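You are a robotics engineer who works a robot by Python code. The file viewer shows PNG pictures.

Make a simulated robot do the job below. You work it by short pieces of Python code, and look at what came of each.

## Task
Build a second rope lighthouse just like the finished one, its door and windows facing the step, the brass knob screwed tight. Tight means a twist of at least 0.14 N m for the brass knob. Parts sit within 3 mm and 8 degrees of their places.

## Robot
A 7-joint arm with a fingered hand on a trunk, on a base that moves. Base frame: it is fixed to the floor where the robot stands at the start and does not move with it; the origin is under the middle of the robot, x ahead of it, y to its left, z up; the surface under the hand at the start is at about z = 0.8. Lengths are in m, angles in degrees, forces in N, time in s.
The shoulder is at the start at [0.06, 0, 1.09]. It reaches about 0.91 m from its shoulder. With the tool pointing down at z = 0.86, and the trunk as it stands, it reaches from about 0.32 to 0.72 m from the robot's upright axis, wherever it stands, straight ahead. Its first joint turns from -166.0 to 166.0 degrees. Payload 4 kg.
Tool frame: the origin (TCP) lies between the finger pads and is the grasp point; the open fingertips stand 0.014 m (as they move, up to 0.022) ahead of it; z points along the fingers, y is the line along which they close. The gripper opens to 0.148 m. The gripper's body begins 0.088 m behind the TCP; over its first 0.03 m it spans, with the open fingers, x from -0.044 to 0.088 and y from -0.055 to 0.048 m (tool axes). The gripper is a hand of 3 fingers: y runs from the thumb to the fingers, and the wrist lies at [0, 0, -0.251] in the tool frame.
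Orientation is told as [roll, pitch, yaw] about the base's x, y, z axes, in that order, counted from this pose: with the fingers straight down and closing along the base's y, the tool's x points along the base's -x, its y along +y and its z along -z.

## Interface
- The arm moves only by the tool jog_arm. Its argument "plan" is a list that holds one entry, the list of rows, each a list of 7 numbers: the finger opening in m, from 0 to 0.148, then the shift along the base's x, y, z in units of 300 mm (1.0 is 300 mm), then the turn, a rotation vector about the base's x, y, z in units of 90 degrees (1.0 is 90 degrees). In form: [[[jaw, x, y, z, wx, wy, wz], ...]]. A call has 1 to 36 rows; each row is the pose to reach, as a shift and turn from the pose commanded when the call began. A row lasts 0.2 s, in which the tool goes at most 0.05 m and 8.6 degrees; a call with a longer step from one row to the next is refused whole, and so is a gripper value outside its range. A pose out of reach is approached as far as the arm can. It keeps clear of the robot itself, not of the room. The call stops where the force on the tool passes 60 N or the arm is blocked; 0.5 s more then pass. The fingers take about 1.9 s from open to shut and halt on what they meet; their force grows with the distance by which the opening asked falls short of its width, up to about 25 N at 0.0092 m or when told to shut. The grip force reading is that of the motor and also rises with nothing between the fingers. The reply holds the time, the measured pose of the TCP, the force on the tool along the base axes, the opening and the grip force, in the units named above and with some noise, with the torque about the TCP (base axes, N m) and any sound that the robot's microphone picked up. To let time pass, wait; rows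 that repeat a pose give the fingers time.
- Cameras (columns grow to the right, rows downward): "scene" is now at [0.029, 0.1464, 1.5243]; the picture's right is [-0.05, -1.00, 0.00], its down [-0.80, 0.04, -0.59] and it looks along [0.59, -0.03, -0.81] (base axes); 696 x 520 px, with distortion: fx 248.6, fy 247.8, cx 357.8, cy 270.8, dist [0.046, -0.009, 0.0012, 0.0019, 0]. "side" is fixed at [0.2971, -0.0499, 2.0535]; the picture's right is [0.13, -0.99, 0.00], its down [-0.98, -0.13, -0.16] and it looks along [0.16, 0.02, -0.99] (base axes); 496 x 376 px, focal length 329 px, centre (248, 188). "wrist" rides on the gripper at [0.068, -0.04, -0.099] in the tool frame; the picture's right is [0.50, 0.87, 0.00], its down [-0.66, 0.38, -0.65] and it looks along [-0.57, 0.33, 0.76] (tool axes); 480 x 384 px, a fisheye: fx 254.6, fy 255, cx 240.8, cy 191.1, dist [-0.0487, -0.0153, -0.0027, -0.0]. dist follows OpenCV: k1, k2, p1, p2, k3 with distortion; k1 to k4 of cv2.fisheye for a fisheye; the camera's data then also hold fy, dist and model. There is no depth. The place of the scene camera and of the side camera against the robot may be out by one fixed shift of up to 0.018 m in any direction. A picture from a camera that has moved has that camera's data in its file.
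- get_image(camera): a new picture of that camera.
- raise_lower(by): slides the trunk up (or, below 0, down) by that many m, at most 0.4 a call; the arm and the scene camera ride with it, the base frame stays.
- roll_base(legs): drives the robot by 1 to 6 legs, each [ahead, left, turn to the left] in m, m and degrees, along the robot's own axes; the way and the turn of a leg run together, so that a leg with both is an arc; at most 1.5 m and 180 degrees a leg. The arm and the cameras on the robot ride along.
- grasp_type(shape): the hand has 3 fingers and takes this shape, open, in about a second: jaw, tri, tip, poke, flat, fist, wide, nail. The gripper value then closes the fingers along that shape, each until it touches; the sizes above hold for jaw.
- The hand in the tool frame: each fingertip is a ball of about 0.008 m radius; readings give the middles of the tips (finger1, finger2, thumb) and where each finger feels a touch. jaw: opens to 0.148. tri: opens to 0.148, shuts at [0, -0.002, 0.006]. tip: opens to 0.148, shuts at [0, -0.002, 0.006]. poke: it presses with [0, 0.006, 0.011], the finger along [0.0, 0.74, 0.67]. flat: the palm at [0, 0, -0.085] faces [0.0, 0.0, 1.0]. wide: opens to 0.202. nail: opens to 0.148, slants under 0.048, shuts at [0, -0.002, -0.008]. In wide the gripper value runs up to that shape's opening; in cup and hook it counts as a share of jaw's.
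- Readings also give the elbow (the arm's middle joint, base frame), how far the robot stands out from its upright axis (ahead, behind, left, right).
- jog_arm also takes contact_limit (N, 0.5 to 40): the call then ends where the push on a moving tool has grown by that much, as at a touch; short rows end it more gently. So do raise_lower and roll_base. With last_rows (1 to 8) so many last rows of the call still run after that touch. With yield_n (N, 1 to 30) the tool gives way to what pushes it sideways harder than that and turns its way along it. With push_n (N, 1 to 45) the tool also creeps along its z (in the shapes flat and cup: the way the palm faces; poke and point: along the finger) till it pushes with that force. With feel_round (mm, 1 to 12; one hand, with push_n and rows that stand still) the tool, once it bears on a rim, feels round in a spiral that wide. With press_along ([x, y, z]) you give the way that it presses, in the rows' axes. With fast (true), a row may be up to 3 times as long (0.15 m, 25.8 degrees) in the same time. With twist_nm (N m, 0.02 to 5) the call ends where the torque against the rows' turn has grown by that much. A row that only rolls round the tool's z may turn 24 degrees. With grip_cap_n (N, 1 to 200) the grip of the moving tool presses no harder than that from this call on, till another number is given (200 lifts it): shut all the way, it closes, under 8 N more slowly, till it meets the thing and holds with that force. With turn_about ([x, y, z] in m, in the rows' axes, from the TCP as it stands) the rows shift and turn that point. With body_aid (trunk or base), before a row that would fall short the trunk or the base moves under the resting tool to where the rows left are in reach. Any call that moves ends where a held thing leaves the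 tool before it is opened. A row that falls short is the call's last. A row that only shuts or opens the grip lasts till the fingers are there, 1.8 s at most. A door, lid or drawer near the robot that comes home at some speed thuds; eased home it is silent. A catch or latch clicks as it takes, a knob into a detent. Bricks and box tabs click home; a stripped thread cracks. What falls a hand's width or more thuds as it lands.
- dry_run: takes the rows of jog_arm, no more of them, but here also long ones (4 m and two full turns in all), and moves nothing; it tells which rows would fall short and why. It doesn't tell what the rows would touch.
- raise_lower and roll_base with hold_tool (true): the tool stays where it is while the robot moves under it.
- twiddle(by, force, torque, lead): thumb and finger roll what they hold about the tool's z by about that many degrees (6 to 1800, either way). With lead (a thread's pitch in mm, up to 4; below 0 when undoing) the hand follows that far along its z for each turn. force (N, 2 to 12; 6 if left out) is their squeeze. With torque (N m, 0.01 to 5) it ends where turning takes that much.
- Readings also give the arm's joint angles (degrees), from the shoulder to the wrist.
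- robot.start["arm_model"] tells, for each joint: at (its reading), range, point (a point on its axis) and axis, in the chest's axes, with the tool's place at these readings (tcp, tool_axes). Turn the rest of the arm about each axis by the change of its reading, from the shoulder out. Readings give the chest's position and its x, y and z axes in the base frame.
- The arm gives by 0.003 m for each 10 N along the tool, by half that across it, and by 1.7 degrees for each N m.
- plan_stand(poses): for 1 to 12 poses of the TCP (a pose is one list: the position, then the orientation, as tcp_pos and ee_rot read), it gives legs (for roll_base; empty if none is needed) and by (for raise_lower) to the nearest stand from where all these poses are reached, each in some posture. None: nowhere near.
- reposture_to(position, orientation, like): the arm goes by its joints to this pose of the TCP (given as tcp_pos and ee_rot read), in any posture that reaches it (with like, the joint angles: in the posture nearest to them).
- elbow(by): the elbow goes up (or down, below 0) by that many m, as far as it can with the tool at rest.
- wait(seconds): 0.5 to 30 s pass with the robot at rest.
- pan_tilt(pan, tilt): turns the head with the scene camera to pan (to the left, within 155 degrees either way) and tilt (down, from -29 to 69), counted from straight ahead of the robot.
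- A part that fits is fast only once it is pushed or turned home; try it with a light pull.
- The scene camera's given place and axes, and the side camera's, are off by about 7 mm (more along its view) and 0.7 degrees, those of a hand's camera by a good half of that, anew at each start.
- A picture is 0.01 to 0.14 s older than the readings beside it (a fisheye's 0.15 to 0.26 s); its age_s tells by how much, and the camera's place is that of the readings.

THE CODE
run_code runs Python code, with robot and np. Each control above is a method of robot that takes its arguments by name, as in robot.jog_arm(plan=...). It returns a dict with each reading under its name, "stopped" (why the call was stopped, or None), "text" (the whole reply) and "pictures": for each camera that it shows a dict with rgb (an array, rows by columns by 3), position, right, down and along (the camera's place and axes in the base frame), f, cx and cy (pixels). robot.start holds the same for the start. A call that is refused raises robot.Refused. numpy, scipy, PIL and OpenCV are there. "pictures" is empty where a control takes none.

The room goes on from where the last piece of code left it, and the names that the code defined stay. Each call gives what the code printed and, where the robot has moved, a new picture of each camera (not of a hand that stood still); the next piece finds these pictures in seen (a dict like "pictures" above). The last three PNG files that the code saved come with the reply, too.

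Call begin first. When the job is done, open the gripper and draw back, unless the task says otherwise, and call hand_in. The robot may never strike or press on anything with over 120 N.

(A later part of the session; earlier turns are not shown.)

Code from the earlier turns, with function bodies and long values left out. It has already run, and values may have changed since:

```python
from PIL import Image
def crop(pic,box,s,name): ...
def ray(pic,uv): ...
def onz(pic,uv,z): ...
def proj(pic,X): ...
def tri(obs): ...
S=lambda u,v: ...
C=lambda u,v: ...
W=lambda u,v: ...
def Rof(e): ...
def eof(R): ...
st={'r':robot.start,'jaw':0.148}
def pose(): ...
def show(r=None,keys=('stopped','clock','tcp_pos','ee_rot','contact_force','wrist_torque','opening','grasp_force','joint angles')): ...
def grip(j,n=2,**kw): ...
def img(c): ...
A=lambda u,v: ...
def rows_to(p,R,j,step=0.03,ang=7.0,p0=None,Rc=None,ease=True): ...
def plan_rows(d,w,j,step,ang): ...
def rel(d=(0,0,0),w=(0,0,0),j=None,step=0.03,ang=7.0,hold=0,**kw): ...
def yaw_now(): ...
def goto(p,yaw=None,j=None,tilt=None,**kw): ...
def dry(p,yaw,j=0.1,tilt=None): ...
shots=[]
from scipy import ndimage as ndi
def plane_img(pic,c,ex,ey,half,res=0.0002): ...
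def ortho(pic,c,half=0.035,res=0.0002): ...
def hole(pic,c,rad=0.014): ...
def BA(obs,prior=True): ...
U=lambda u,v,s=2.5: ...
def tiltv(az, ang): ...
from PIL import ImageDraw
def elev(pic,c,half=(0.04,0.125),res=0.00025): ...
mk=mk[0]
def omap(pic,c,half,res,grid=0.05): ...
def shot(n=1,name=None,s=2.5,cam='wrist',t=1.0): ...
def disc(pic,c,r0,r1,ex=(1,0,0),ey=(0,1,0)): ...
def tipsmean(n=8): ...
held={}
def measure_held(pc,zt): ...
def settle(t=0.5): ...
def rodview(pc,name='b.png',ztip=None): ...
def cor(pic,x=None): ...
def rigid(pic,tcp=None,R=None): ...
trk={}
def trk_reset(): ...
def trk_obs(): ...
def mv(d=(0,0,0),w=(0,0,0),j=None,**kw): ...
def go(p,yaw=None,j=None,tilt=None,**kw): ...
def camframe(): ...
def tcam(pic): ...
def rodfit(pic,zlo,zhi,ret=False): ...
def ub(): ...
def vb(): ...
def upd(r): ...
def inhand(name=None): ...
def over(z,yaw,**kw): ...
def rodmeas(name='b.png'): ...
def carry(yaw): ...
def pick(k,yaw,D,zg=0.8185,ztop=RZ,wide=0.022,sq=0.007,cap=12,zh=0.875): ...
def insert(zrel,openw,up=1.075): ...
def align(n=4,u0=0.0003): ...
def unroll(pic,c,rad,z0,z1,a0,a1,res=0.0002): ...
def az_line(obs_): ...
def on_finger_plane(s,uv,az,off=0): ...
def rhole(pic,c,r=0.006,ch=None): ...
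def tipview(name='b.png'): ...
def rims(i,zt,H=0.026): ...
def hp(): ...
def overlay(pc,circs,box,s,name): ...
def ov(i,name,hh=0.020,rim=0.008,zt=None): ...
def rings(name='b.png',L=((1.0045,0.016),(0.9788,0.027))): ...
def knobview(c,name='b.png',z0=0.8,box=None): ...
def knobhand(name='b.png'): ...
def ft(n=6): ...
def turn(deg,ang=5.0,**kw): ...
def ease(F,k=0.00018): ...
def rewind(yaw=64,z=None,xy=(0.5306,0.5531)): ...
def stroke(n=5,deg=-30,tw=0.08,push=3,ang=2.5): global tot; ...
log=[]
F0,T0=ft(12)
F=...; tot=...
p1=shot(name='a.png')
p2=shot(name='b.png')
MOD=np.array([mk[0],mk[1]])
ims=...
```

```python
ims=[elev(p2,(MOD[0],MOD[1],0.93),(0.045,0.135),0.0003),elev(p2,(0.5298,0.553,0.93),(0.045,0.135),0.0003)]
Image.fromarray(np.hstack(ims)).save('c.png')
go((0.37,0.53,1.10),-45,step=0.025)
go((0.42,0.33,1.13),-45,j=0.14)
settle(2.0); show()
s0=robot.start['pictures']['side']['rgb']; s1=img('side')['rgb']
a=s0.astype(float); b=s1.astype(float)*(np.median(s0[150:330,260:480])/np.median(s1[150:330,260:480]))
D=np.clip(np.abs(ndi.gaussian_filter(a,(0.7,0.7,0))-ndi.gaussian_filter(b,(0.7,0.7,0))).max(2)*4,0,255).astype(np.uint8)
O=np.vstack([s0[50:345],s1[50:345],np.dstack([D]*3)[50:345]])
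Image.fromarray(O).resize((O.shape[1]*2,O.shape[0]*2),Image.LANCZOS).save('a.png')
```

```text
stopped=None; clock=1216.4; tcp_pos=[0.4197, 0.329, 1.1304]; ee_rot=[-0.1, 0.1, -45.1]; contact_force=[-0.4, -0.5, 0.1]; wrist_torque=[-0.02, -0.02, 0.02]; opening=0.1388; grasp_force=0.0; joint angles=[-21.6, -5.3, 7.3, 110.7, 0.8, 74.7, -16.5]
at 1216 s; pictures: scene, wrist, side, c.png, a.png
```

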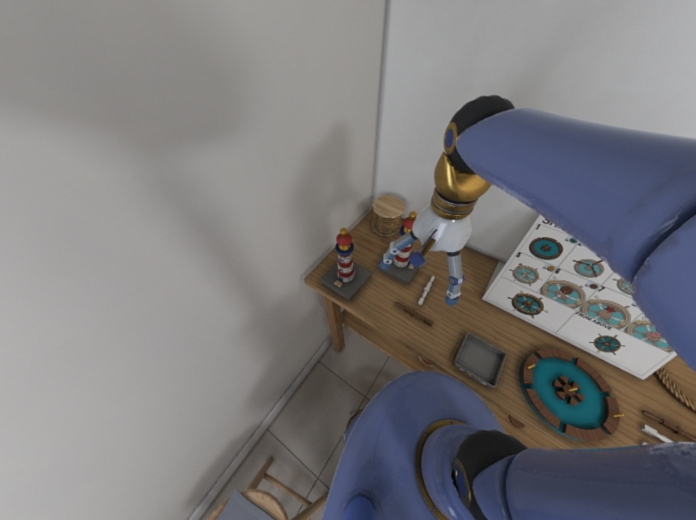

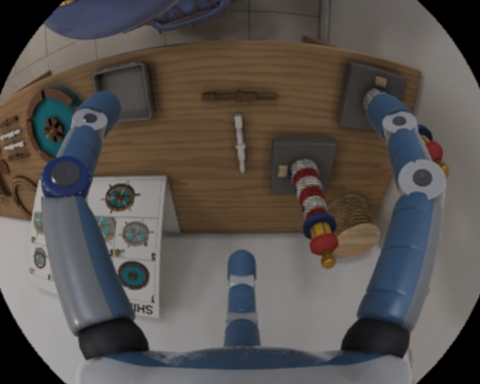

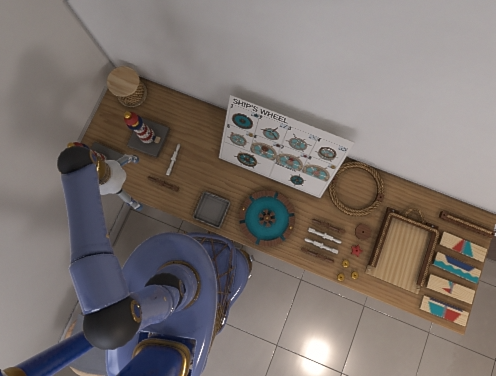

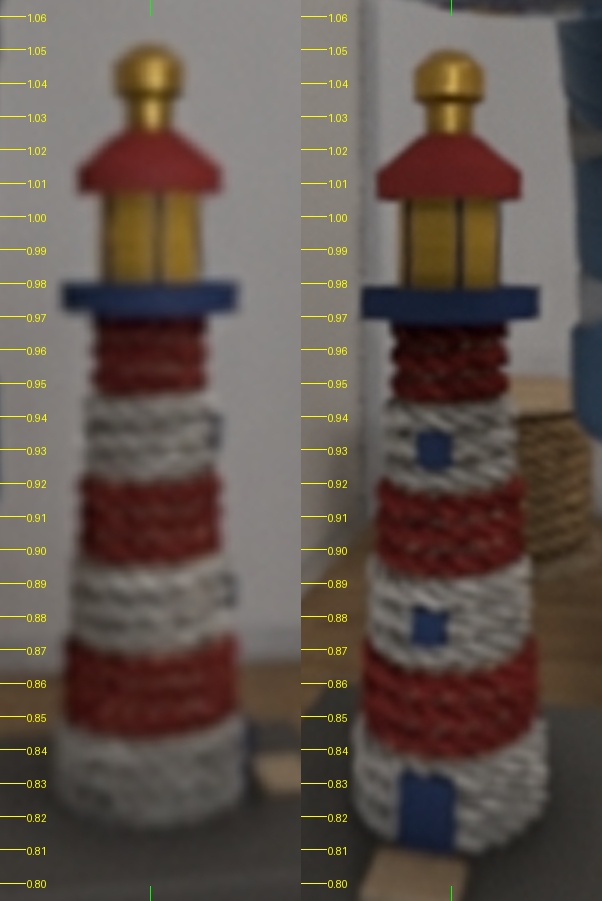

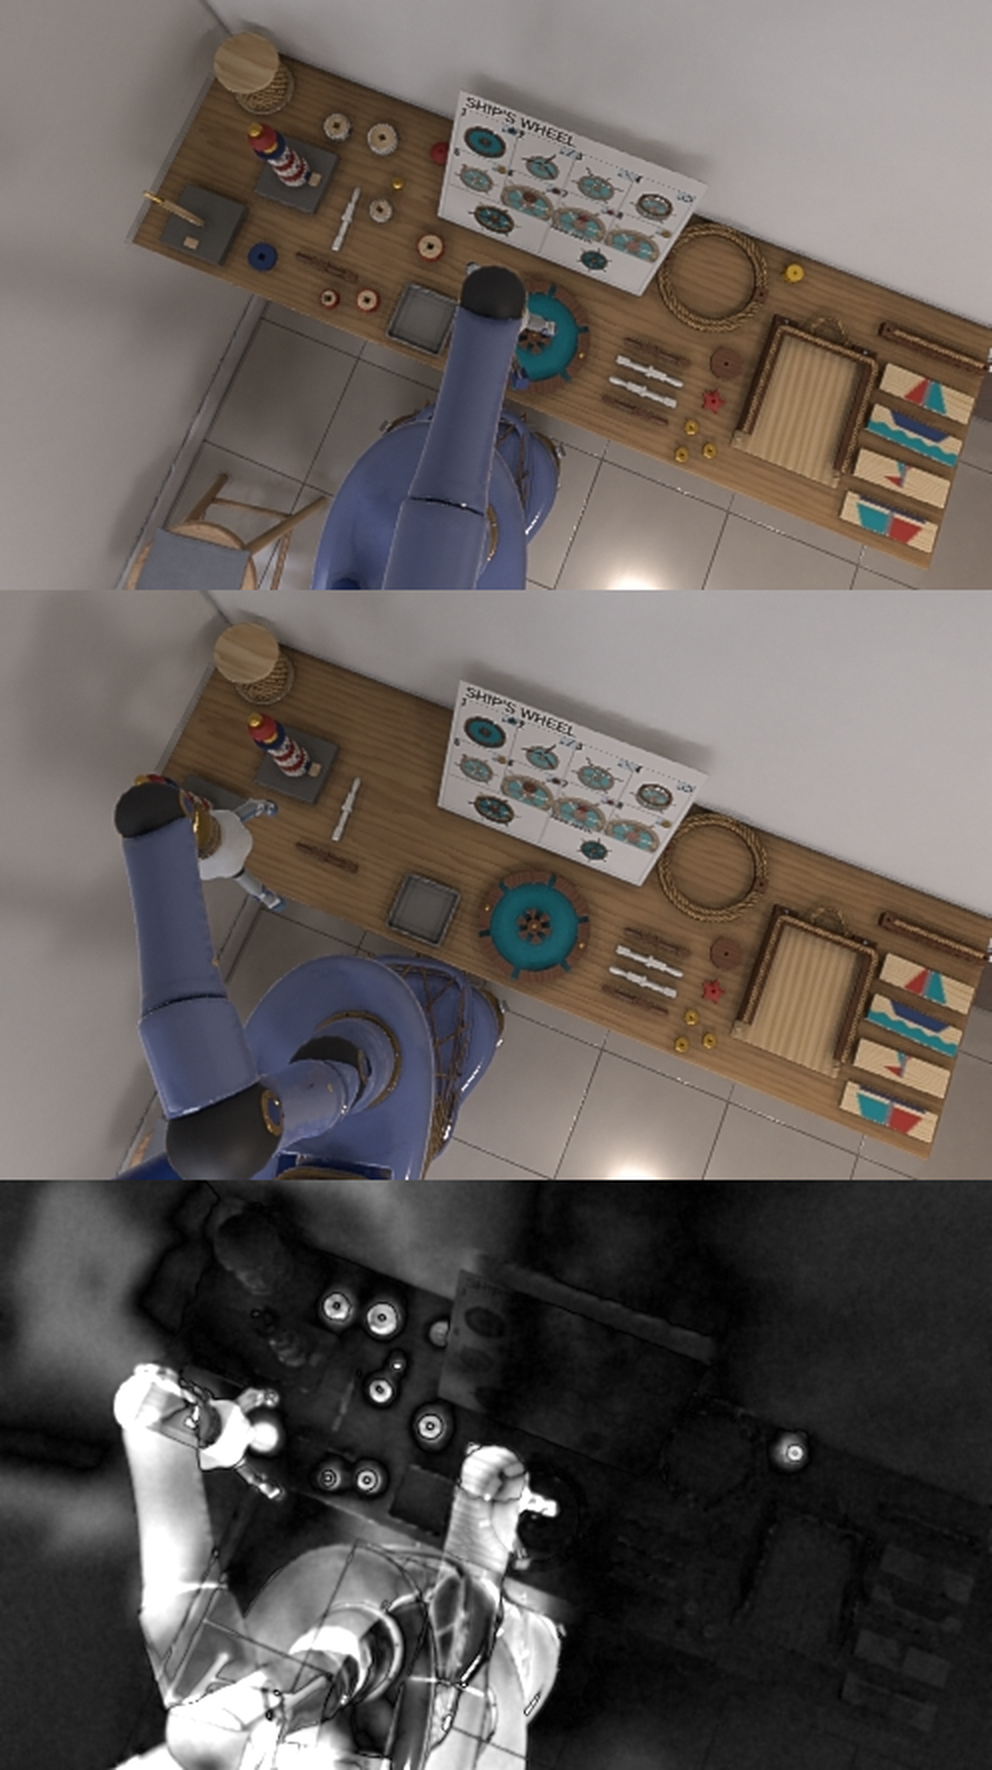

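```python
def ang_measure(pic,c,label):
    c=np.array(c,float)
    # lateral centre from the gallery's silhouette
    d=np.r_[c,0]-pic['position']*[1,1,0]; d/=np.linalg.norm(d); ex=np.array([d[1],-d[0],0])
    xs=np.arange(-0.04,0.04,0.0001)
    def samp(P):
        q=proj(pic,P); return np.stack([ndi.map_coordinates(pic['rgb'][...,k].astype(float),[q[:,1],q[:,0]],order=1) for k in range(3)],1)
    v=np.mean([samp(np.r_[c,z]+xs[:,None]*ex) for z in (0.973,0.974,0.975,0.976)],0)
    m=(v[:,2]-v[:,0])/v.sum(1); th=(np.median(m[300:500])+np.median(np.r_[m[:40],m[-40:]]))/2
    idx=np.where(m>th)[0]; lab,_=ndi.label(m>th); idx=np.where(lab==lab[400])[0]
    c=c+ex[:2]*(xs[idx[0]]+xs[idx[-1]])/2
    az0=np.degrees(np.arctan2(-d[1],-d[0]))%360
    A=np.arange(az0-70,az0+70,0.25); cs=np.c_[np.cos(np.radians(A)),np.sin(np.radians(A))]
    def prof(r_,zs): return np.mean([samp(np.c_[c+r_*cs,np.full(len(A),z)]) for z in zs],0)
    out={}
    for nm,r_,zs in (('door',0.0290,(0.826,0.83,0.834)),('win1',0.0255,(0.885,0.887,0.889)),('win2',0.0215,(0.933,0.935,0.937))):
        best=None
        for dz in (-0.004,-0.002,0,0.002):
            v=prof(r_,np.array(zs)+dz); m=(v[:,2]-v[:,0])/v.sum(1)
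            if best is None or np.sort(m)[-40:].mean()>best[0]: best=(np.sort(m)[-40:].mean(),m)
        m=best[1]; w=np.clip(m-(m.max()+np.median(m))/2,0,None)>0; out[nm]=A[w].mean().round(1)
    v=prof(0.0153,np.arange(0.986,0.999,0.002)); m=ndi.gaussian_filter1d(v[:,0],3); m=ndi.gaussian_filter1d(m,30)-m
    from scipy.signal import find_peaks
    pk,_=find_peaks(m,height=m.max()*0.35,distance=100); out['bars']=A[pk].round(1)
    print(label,'centre',c,'view from',round(az0,1),out)
    return c
for i in (11,12): ang_measure(cor(shots[i]),MOD,f'model {i}')
for i in (181,182): ang_measure(cor(shots[i]),(0.5298,0.553),f'new {i}'); ang_measure(cor(shots[i]),MOD,f'model {i}')
ims=[]
for pic,c in ((cor(shots[11]),MOD),(p1,(0.5298,0.553))):
    im=ortho(pic,np.array([c[0],c[1],0.822]),0.09,0.0003)[0]; ims.append(im)
Image.fromarray(np.hstack(ims)).save('a.png')
```

```text
model 11 centre [0.6539 0.3939] view from 252.3 {'door': np.float64(257.8), 'win1': np.float64(257.0), 'win2': np.float64(256.6), 'bars': array([227.1, 288.3])}
model 12 centre [0.6528 0.3943] view from 251.5 {'door': np.float64(258.0), 'win1': np.float64(257.3), 'win2': np.float64(257.5), 'bars': array([226.7, 289. ])}
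new 181 centre [0.5288 0.5377] view from 176.4 {'door': np.float64(125.5), 'win1': np.float64(121.5), 'win2': np.float64(117.2), 'bars': array([117.4, 168.6])}
model 181 centre [0.6535 0.3944] view from 155.9 {'door': np.float64(150.7), 'win1': np.float64(167.3), 'win2': np.float64(218.6), 'bars': array([100.9, 165.2])}
new 182 centre [0.5298 0.5535] view from 176.4 {'door': np.float64(163.4), 'win1': np.float64(163.5), 'win2': np.float64(164.5), 'bars': array([125.4, 186.7])}
model 182 centre [0.6534 0.394 ] view from 156.0 {'door': np.float64(221.9), 'win1': np.float64(219.8), 'win2': np.float64(218.0), 'bars': array([105., 166.])}
at 1216 s; pictures: a.png
```

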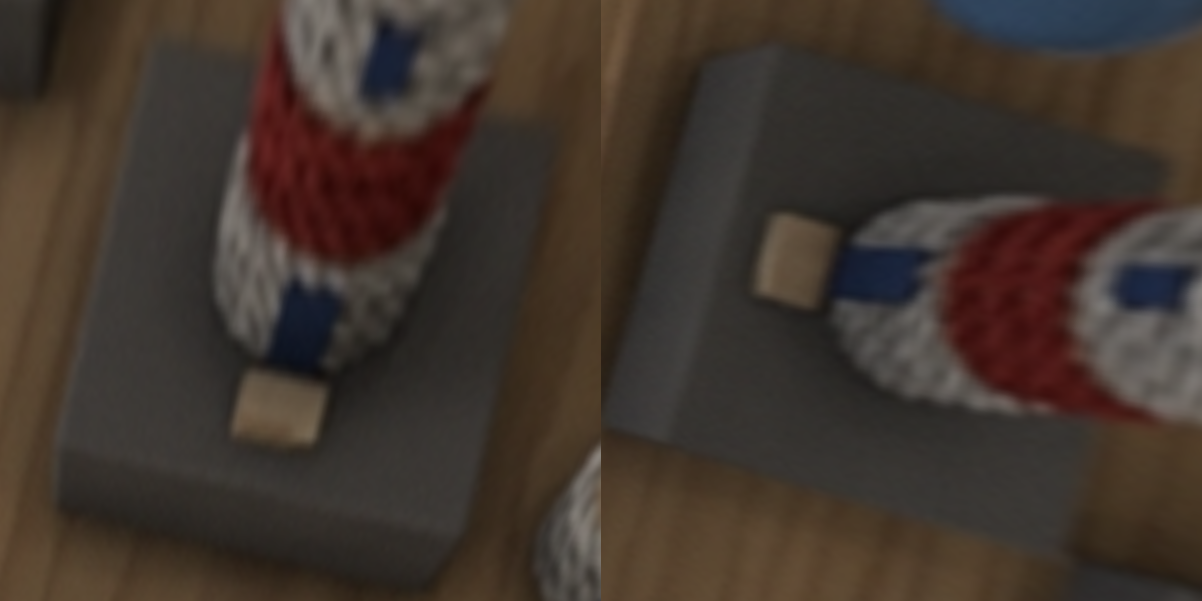

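```python
r=upd(robot.grasp_type(shape='nail')); 
for j in (0.075,0.062,0.056,0.04,0.03):
    grip(j,3); print(j,st['r']['opening'],st['r']['fingertips'])
grip(0.060,3); settle(); trk_reset()
TW=np.array([0.5300,0.5526])
go((0.48,0.48,1.12),-46); go((TW[0],TW[1],1.11),-46,step=0.02); go((TW[0],TW[1],1.07),-46,step=0.01,hold=1)
held['off']=np.array([0,0,0.]); shot(name='a.png'); rings('b.png',L=((1.013,0.022),(0.9788,0.027))); show()
```

```text
0.075 0.0745 [[0.0396, 0.0221, 0.0061], [-0.0394, 0.0235, 0.006], [-0.0001, -0.0469, 0.0057]]
0.062 0.0616 [[0.0344, 0.0185, -0.0008], [-0.0339, 0.0186, 0.0006], [0.0002, -0.0395, 0.0]]
0.056 0.0549 [[0.0314, 0.0183, -0.0033], [-0.0303, 0.0178, -0.0034], [-0.0003, -0.036, -0.003]]
0.04 0.0394 [[0.0239, 0.0137, -0.0081], [-0.0238, 0.0139, -0.008], [0.0, -0.0283, -0.0082]]
0.03 0.0287 [[0.0204, 0.0115, -0.0086], [-0.019, 0.0109, -0.0087], [-0.0003, -0.0234, -0.0082]]
shot 183 [0.5295 0.5536 1.0695] [  0.1  -0.2 -46.1]
hole at [0.5299 0.5528 1.0698]
stopped=None; clock=1233.8; tcp_pos=[0.5295, 0.5536, 1.0695]; ee_rot=[0.1, -0.2, -46.1]; contact_force=[0.4, -0.3, 0.2]; wrist_torque=[-0.02, -0.02, 0.01]; opening=0.0595; grasp_force=0.1; joint angles=[-36.6, 36.3, 13.7, 65.0, -8.4, 79.6, 5.1]
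at 1234 s; pictures: scene, wrist, side, a.png, b.png
```

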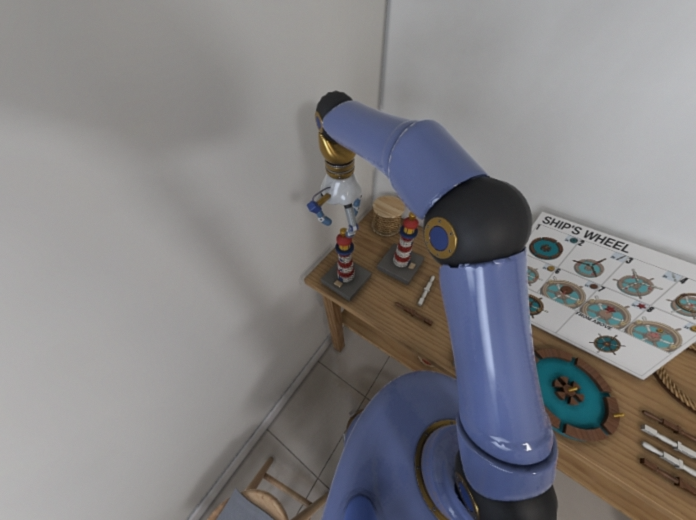

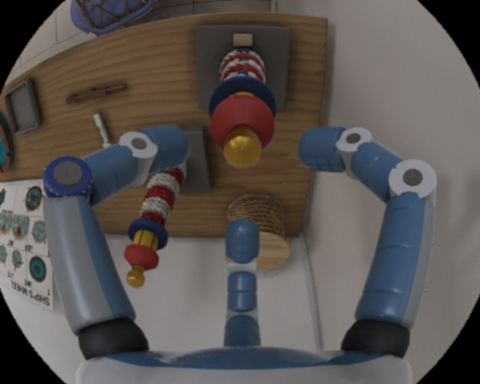

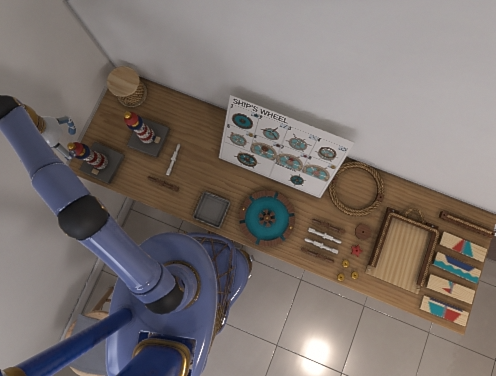

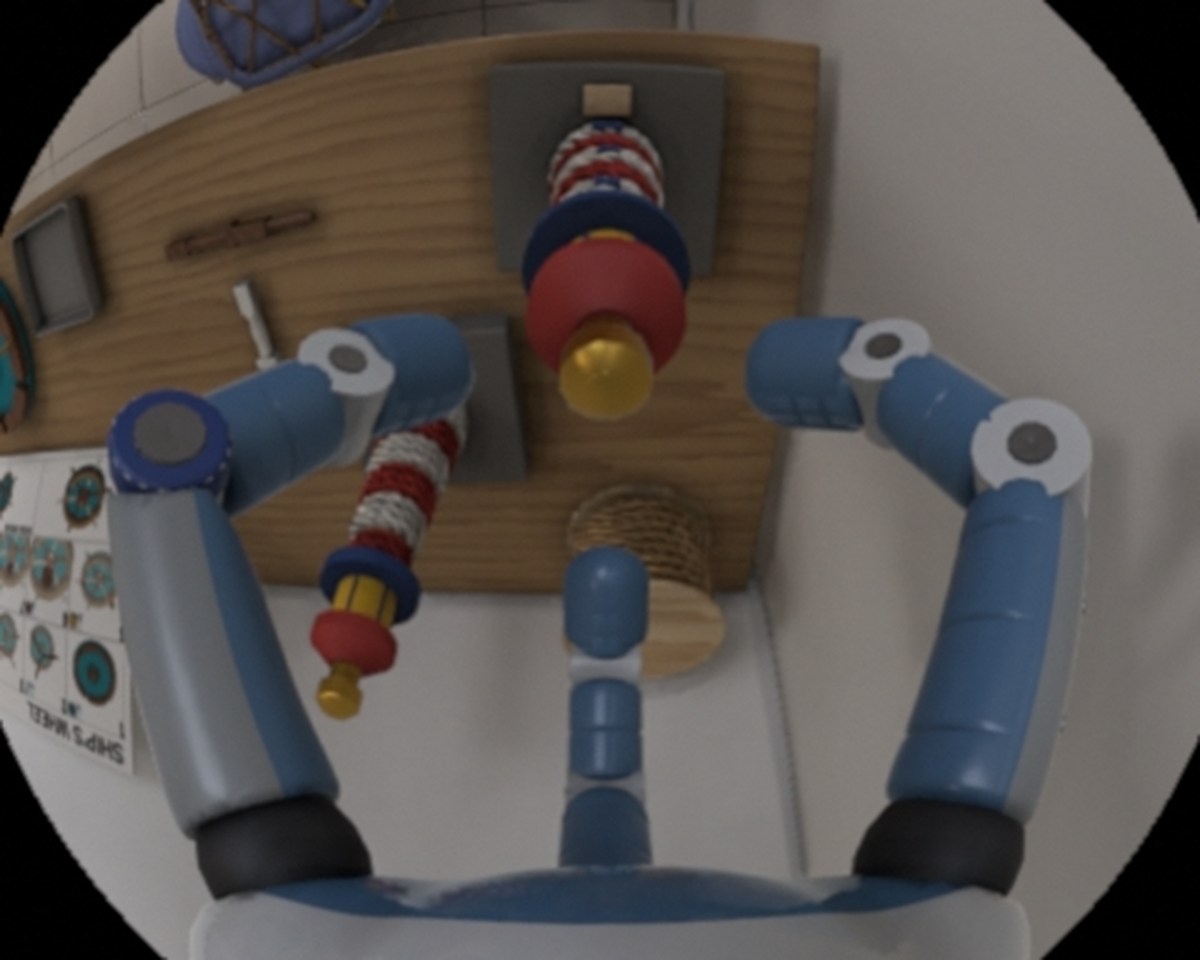

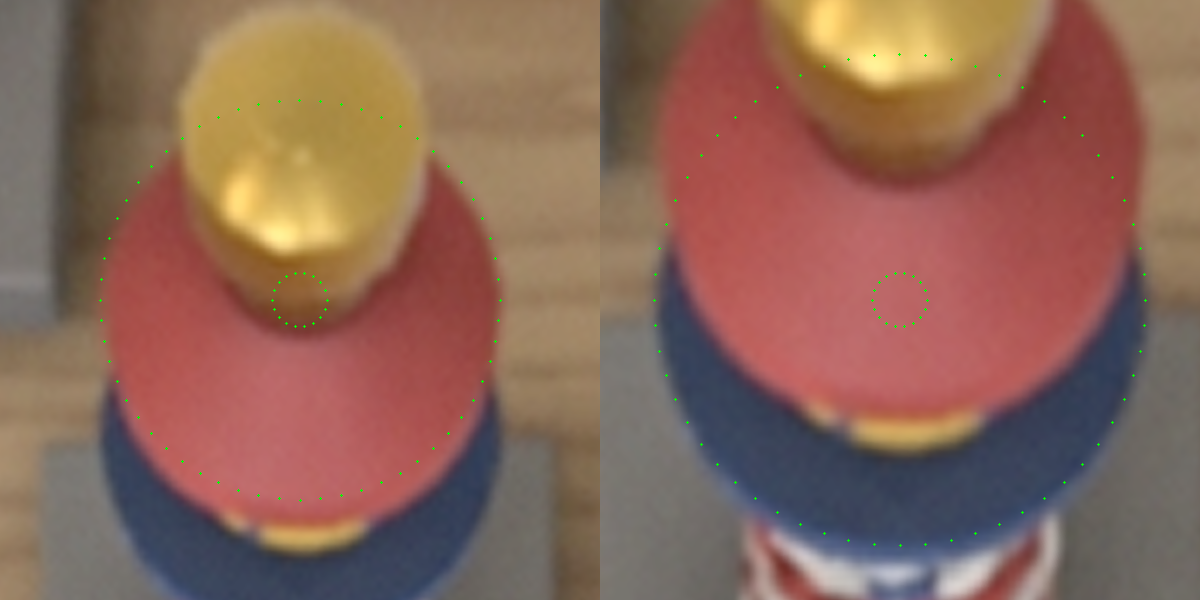

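```python
r=mv((0,0,0.9848-trk['p'][2]),step=0.004,contact_limit=2.5); show()
if not r['stopped']:
    grip(0.042,3); F,T=ft(2)
pic=shot(name='a.png'); print(st['r']['fingertips'],st['r']['touch'])
def bars(c=None,zs=np.arange(0.982,0.988,0.001),name='b.png'):
    pc=rigid(shots[-1]); c=shots[-1]['tcp'][:2].copy() if c is None else np.array(c)
    d=np.r_[c,0]-pc['position']*[1,1,0]; d/=np.linalg.norm(d)
    im,X=plane_img(pc,(c[0],c[1],0.9788),np.array([d[1],-d[0],0]),d,0.032,0.00007); I=Image.fromarray(np.clip(im*1.5,0,255).astype(np.uint8)); dr=ImageDraw.Draw(I); h=I.width/2
    for a in range(-60,61,10):
        t=np.radians(a); dr.line([(h+np.sin(t)*0.016/0.00007,h+np.cos(t)*0.016/0.00007),(h+np.sin(t)*(0.018+0.002*(a%30==0))/0.00007,h+np.cos(t)*(0.018+0.002*(a%30==0))/0.00007)],fill=(0,255,0))
    I.save(name); print('camera azimuth',np.degrees(np.arctan2(-d[1],-d[0]))%360)
bars()
```

```text
stopped=None; clock=1239.0; tcp_pos=[0.5292, 0.5528, 0.9843]; ee_rot=[0.1, -0.2, -46.1]; contact_force=[0.1, 0.3, -1.2]; wrist_torque=[-0.01, 0.01, -0.04]; opening=0.0595; grasp_force=0.1; joint angles=[-36.4, 39.4, 13.1, 75.0, -9.2, 66.6, 6.1]
F [-0.17  0.07 -0.2 ] T [-0.005  0.01  -0.025] +- 0.011 p [0.5291 0.5528 0.9846] rot [0.1, -0.2, -46.1] open 0.0415 grip 0.0
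shot 184 [0.5291 0.5528 0.9845] [  0.1  -0.2 -46.1]
Traceback (most recent call last):
  File "code112", line 4, in <module>
    pic=shot(name='a.png'); print(st['r']['fingertips'],st['r']['touch'])
                                                        ~~~~~~~^^^^^^^^^
KeyError: 'touch'
at 1243 s; pictures: scene, wrist, side, a.png
```

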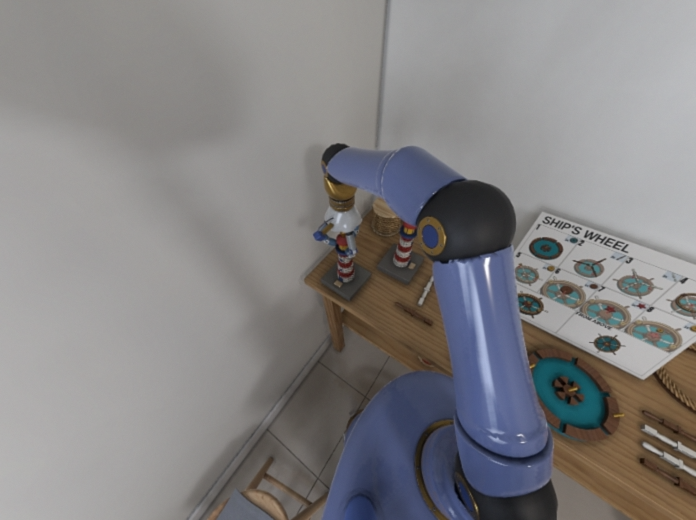

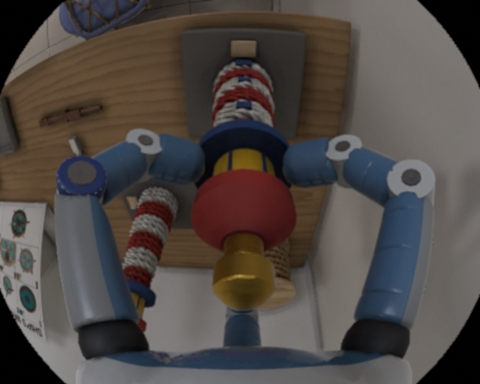

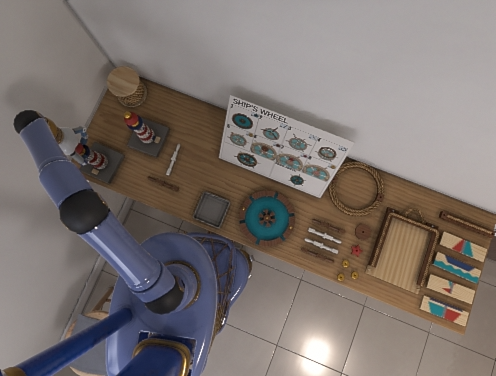

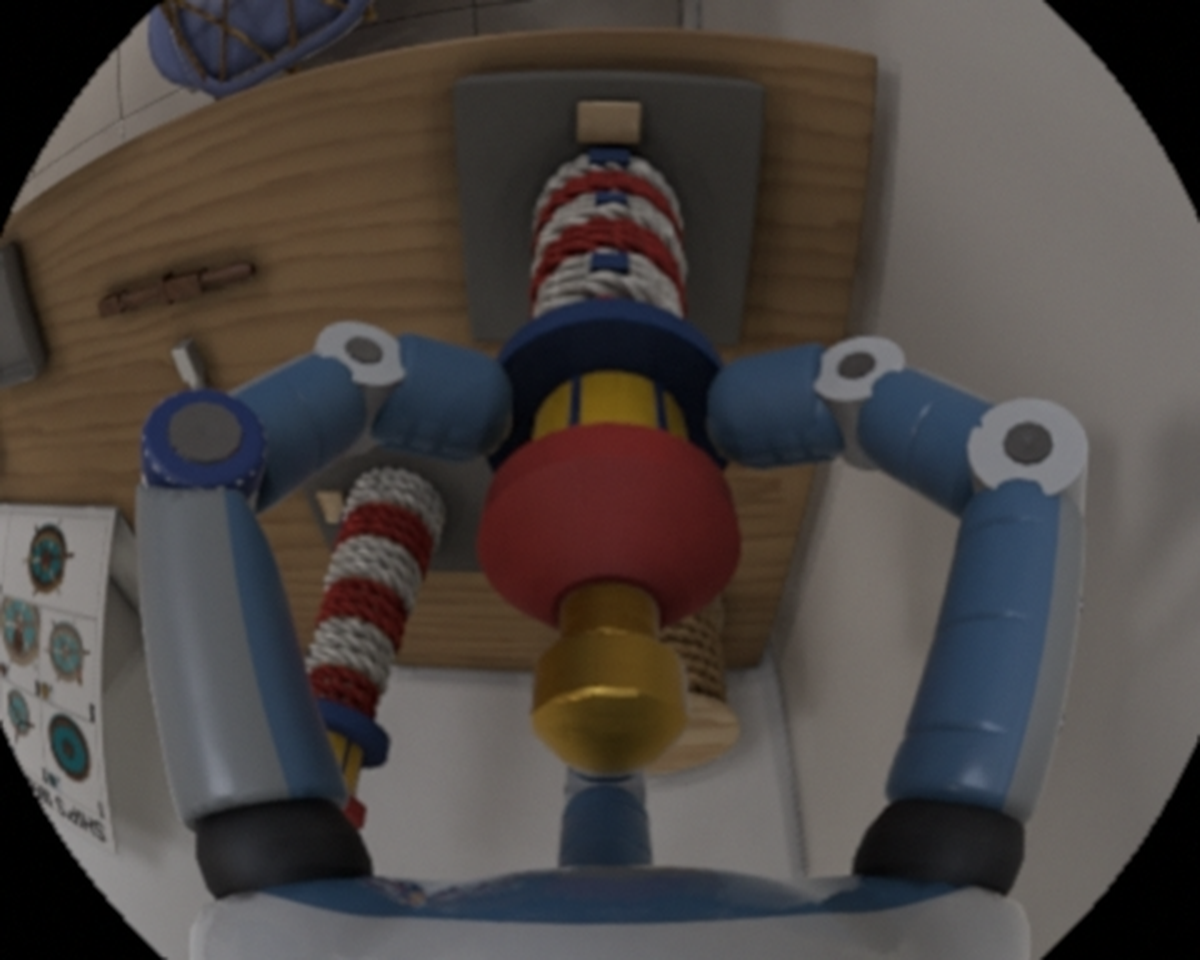

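```python
def bars(name='b.png'):
    pc=rigid(shots[-1]); c=shots[-1]['tcp'][:2].copy()
    def samp(P):
        q=proj(pc,P); return np.stack([ndi.map_coordinates(pc['rgb'][...,k].astype(float),[q[:,1],q[:,0]],order=1) for k in range(3)],1)
    d=np.r_[c,0]-pc['position']*[1,1,0]; d/=np.linalg.norm(d); ex=np.array([d[1],-d[0],0])
    # lantern's foot circle: fit from yellow/blue edge
    pts=[]
    for a in (-52,-48,-44,-14,-10,-5,0,5,10,14,18,46,50,54):
        e=-d*np.cos(np.radians(a))+ex*np.sin(np.radians(a)); rr=np.arange(0.0115,0.019,0.00005)
        v=samp(np.r_[c,0.9788]+rr[:,None]*e)[:,0]; th=(v[:20].mean()+v[-20:].mean())/2; k=np.argmax(v<th); pts.append(c+rr[k]*e[:2])
    pts=np.array(pts); from scipy.optimize import least_squares
    c=least_squares(lambda x:np.hypot(*(pts-x).T)-0.015,c,loss='soft_l1',f_scale=0.0002,x_scale=0.001).x
    az0=np.degrees(np.arctan2(-d[1],-d[0]))%360; A=np.arange(az0-55,az0+55,0.25); cs=np.c_[np.cos(np.radians(A)),np.sin(np.radians(A))]
    v=np.mean([samp(np.c_[c+0.0153*cs,np.full(len(A),z)]) for z in np.arange(0.982,0.989,0.001)],0); m=ndi.gaussian_filter1d(v[:,0],3); m=ndi.gaussian_filter1d(m,30)-m
    from scipy.signal import find_peaks
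    pk,_=find_peaks(m,height=m.max()*0.4,distance=100); print('centre',c,'camera az',round(az0,1),'bars',A[pk].round(1),'mean',A[pk].mean().round(1))
    Image.fromarray(ortho(pc,np.r_[c,0.822],0.08,0.0002)[0]).save(name)
bars()
```

```text
centre [0.5292 0.5531] camera az 164.2 bars [122.7 185.7] mean 154.2
at 1243 s; pictures: b.png
```

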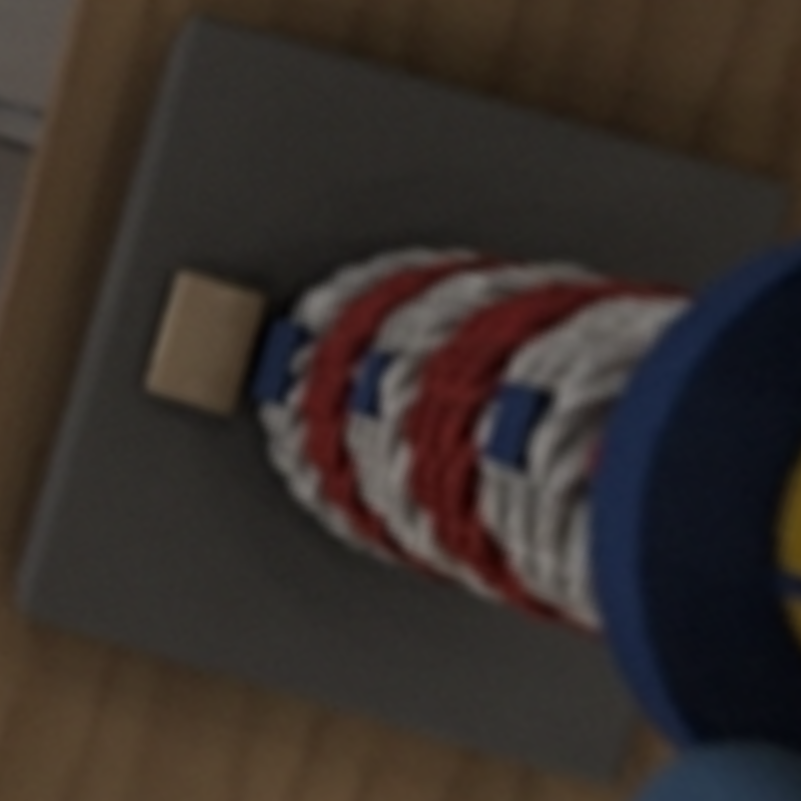

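```python
grip(0.018,6,grip_cap_n=4); F,T=ft(4); print(st['r'].get('touch'),st['r']['fingertips'])
shot(t=0.5); bars()
r=rel(w=(0,0,3),ang=0.6,twist_nm=0.06); F,T=ft(8)
shot(t=0.5,name='a.png'); bars()
```

```text
F [-0.06  0.22  1.05] T [-0.005 -0.015 -0.008] +- 0.011 p [0.5298 0.5536 0.9854] rot [0.1, -0.2, -46.1] open 0.0296 grip 3.0
[[0.0125, 0.0086, -0.0085], [-0.0144, 0.0074, -0.0085], [0.0009, -0.0148, -0.0088]] [[0.019, 0.0107, -0.0088], [-0.0199, 0.0105, -0.0089], [0.0005, -0.022, -0.0089]]
shot 185 [0.5298 0.5536 0.9854] [  0.1  -0.2 -46.1]
centre [0.5302 0.5537] camera az 164.2 bars [122.5 186. ] mean 154.2
F [-0.27 -0.14  0.72] T [-0.011 -0.006  0.005] +- 0.005 p [0.5297 0.5541 0.9853] rot [0.2, 0.0, -43.3] open 0.0293 grip 2.7
shot 186 [0.5297 0.5541 0.9853] [  0.2   0.  -43.3]
centre [0.5301 0.554 ] camera az 167.2 bars [124.  187.2] mean 155.6
at 1253 s; pictures: scene, wrist, side, a.png, b.png
```

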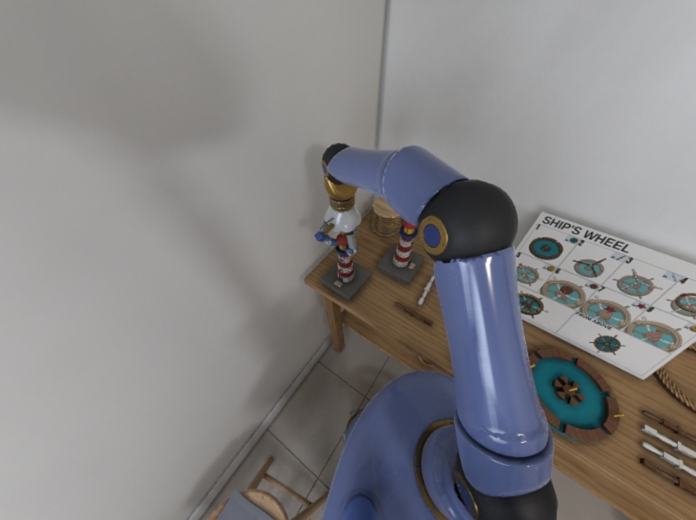

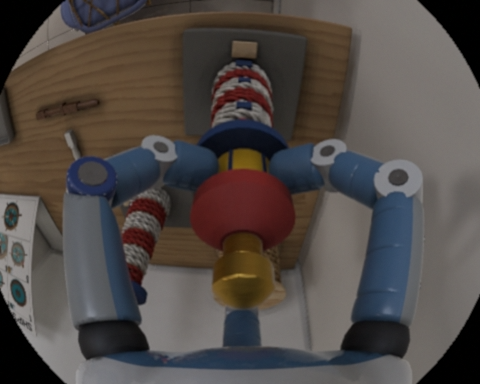

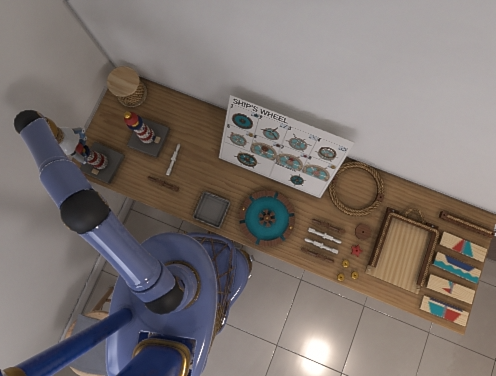

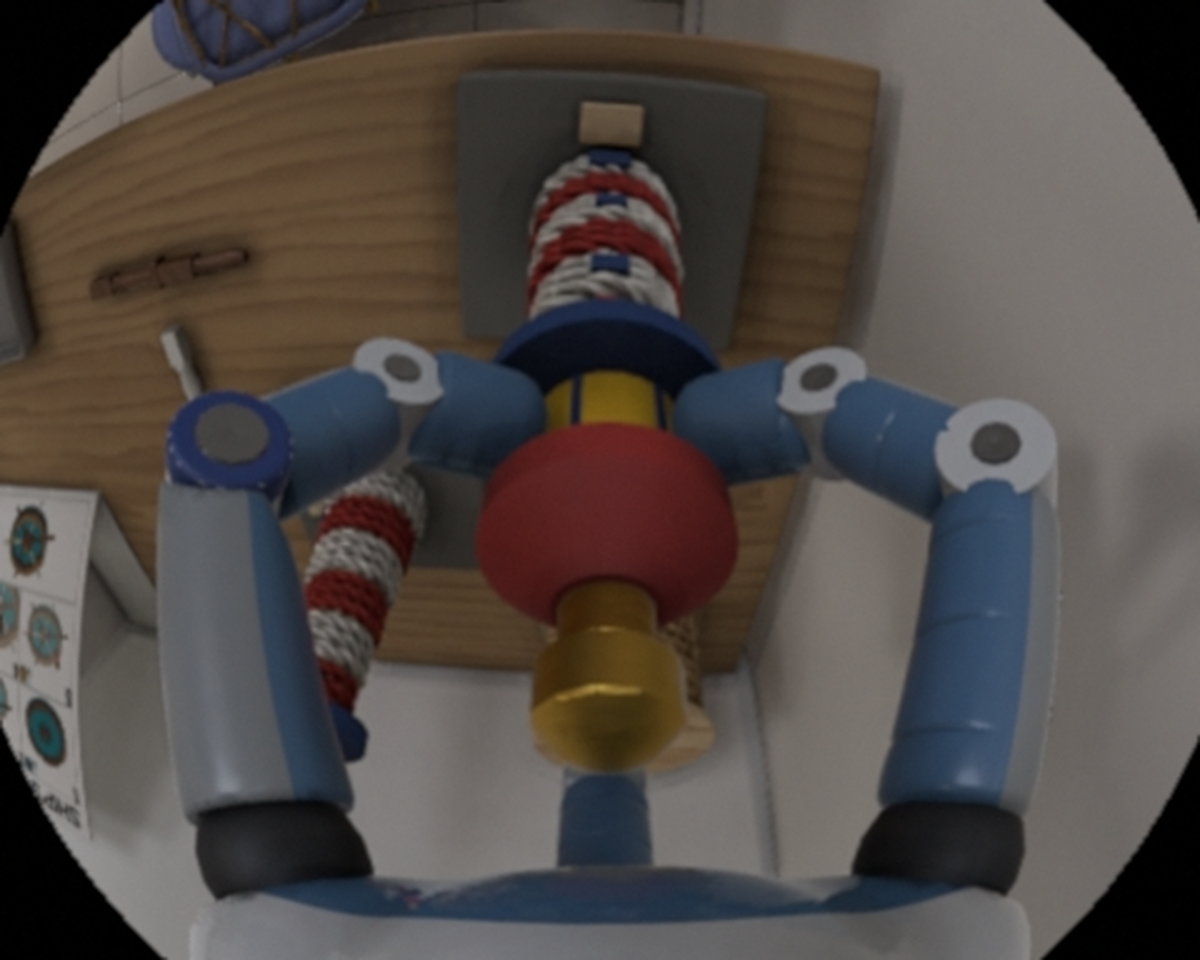

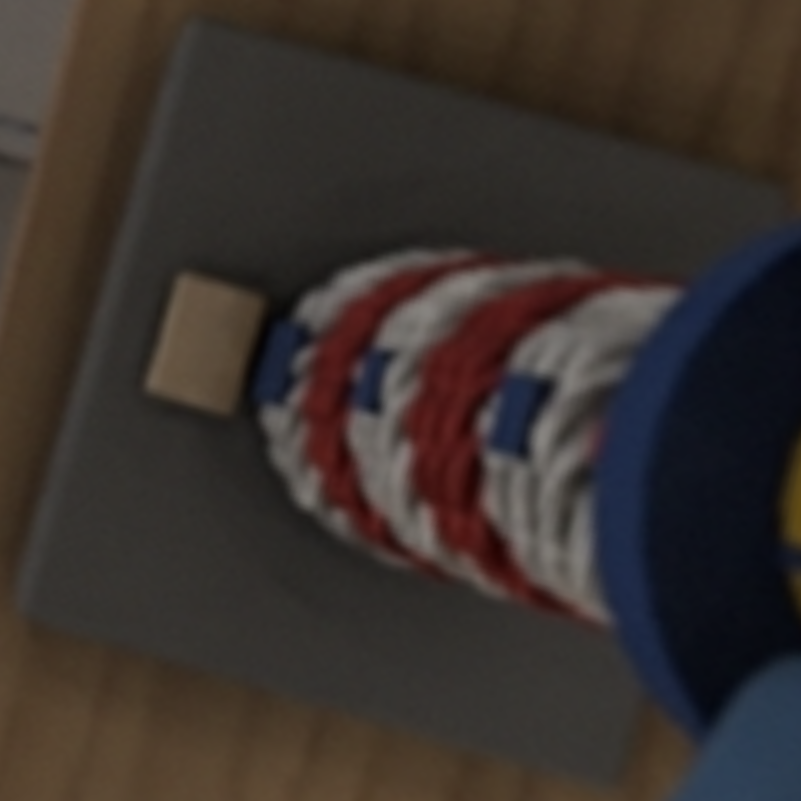

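```python
r=rel(w=(0,0,7.5),ang=0.8,twist_nm=0.06); F,T=ft(6)
shot(t=0.5); bars()
grip(0.042,3); settle(); trk_reset(); st['yaw']=yaw_now()
go(trk['p'],-46,ang=3,hold=1)
shot(t=0.8,name='a.png'); bars()
```

```text
F [-0.29 -0.66  0.7 ] T [ 0.002 -0.018 -0.023] +- 0.007 p [0.5296 0.5541 0.9852] rot [0.1, 0.1, -35.7] open 0.0272 grip 3.4
shot 187 [0.5295 0.5541 0.9852] [  0.1   0.1 -35.7]
centre [0.53   0.5546] camera az 174.8 bars [189.] mean 189.0
shot 188 [0.5297 0.5531 0.984 ] [ -0.    0.1 -46.1]
centre [0.5294 0.5532] camera az 164.3 bars [123.8 186.3] mean 155.0
at 1264 s; pictures: scene, wrist, side, a.png, b.png
```

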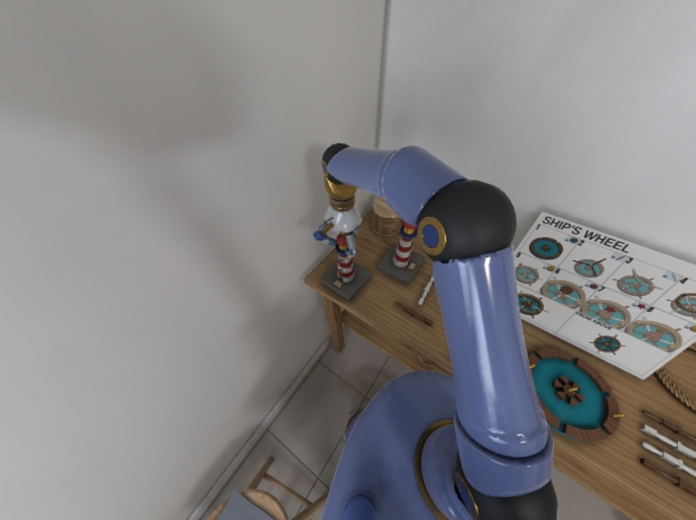

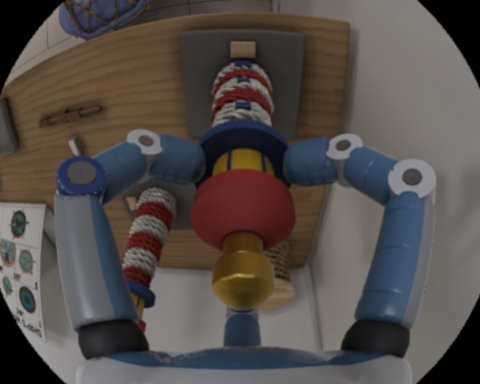

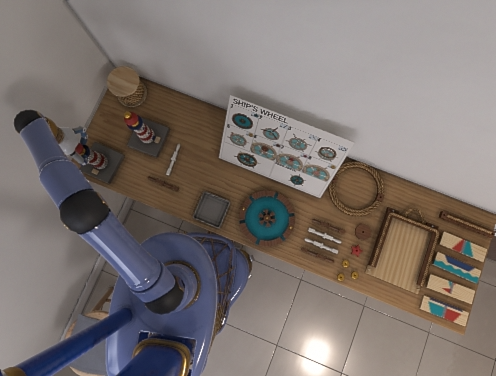

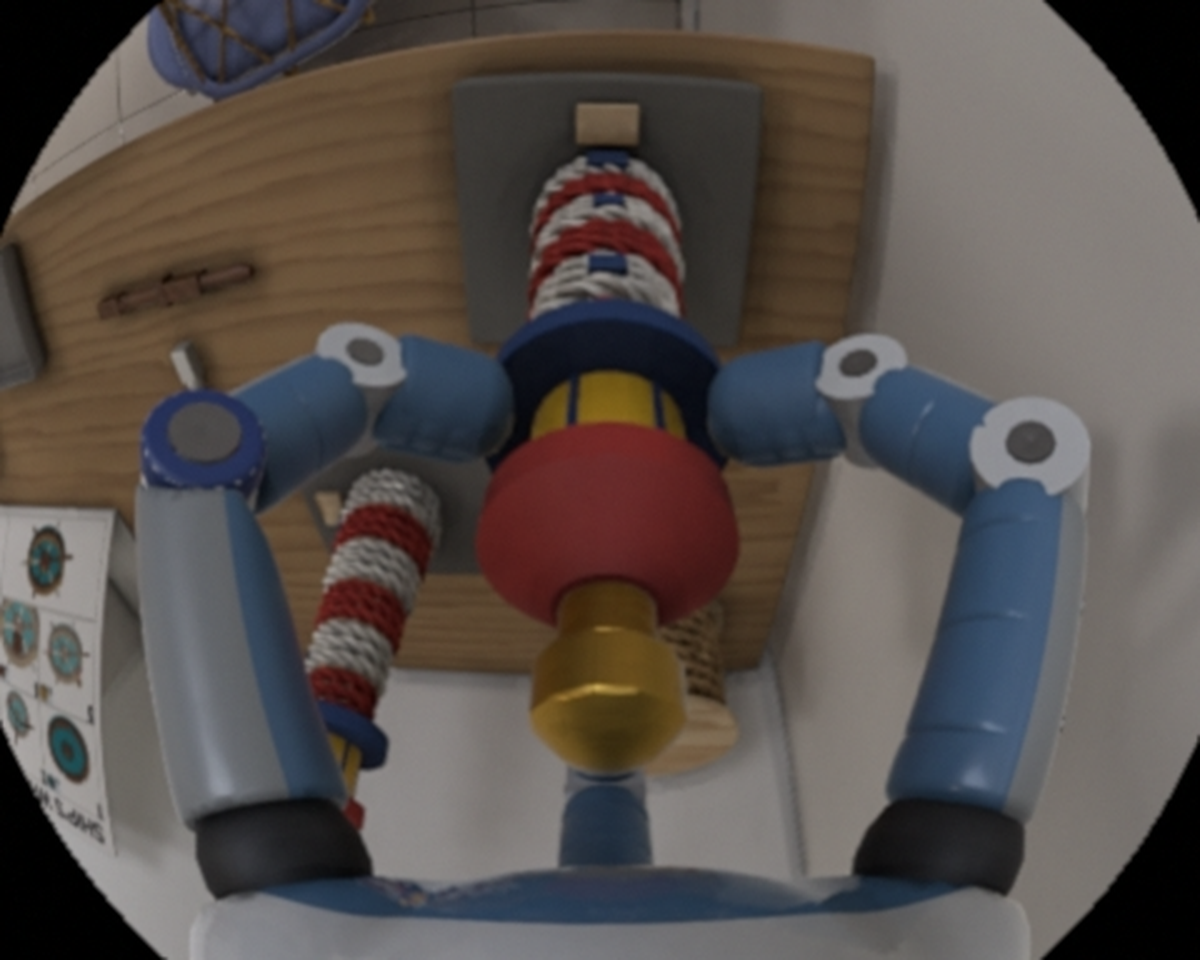

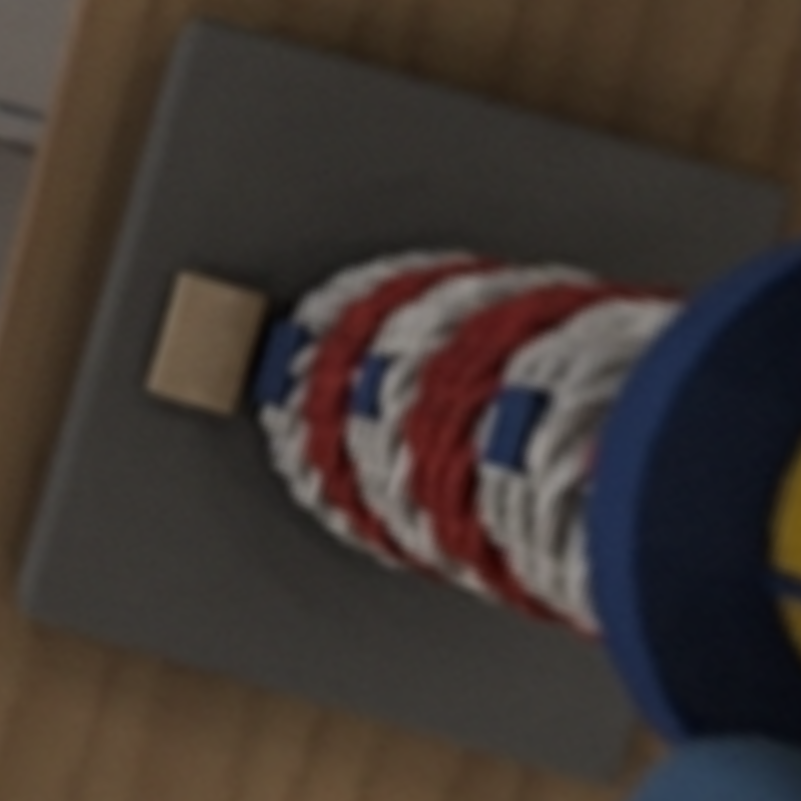

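```python
def barview(i,name):
    pc=rigid(shots[i]); c=shots[i]['tcp'][:2].copy()
    d=np.r_[c,0]-pc['position']*[1,1,0]; d/=np.linalg.norm(d); ex=np.array([d[1],-d[0],0])
    res=0.00006; im,X=plane_img(pc,(c[0],c[1],0.9788),ex,d,0.030,res); I=Image.fromarray((255*np.clip(im/150.,0,1)**0.6).astype(np.uint8)); dr=ImageDraw.Draw(I); h=I.width/2
    for r_ in (0.015,0.027):
        for t in np.radians(np.arange(0,360,5)):
            x,y=h+np.sin(t)*r_/res,h+np.cos(t)*r_/res; dr.ellipse([x-1.5,y-1.5,x+1.5,y+1.5],fill=(0,255,0))
    for a in range(-60,61,10):
        t=np.radians(a); dr.line([(h+np.sin(t)*0.0165/res,h+np.cos(t)*0.0165/res),(h+np.sin(t)*(0.018+0.002*(a%30==0))/res,h+np.cos(t)*(0.018+0.002*(a%30==0))/res)],fill=(0,255,0))
    I.save(name)
barview(188,'a.png')
```

```text
at 1264 s; pictures: a.png
```

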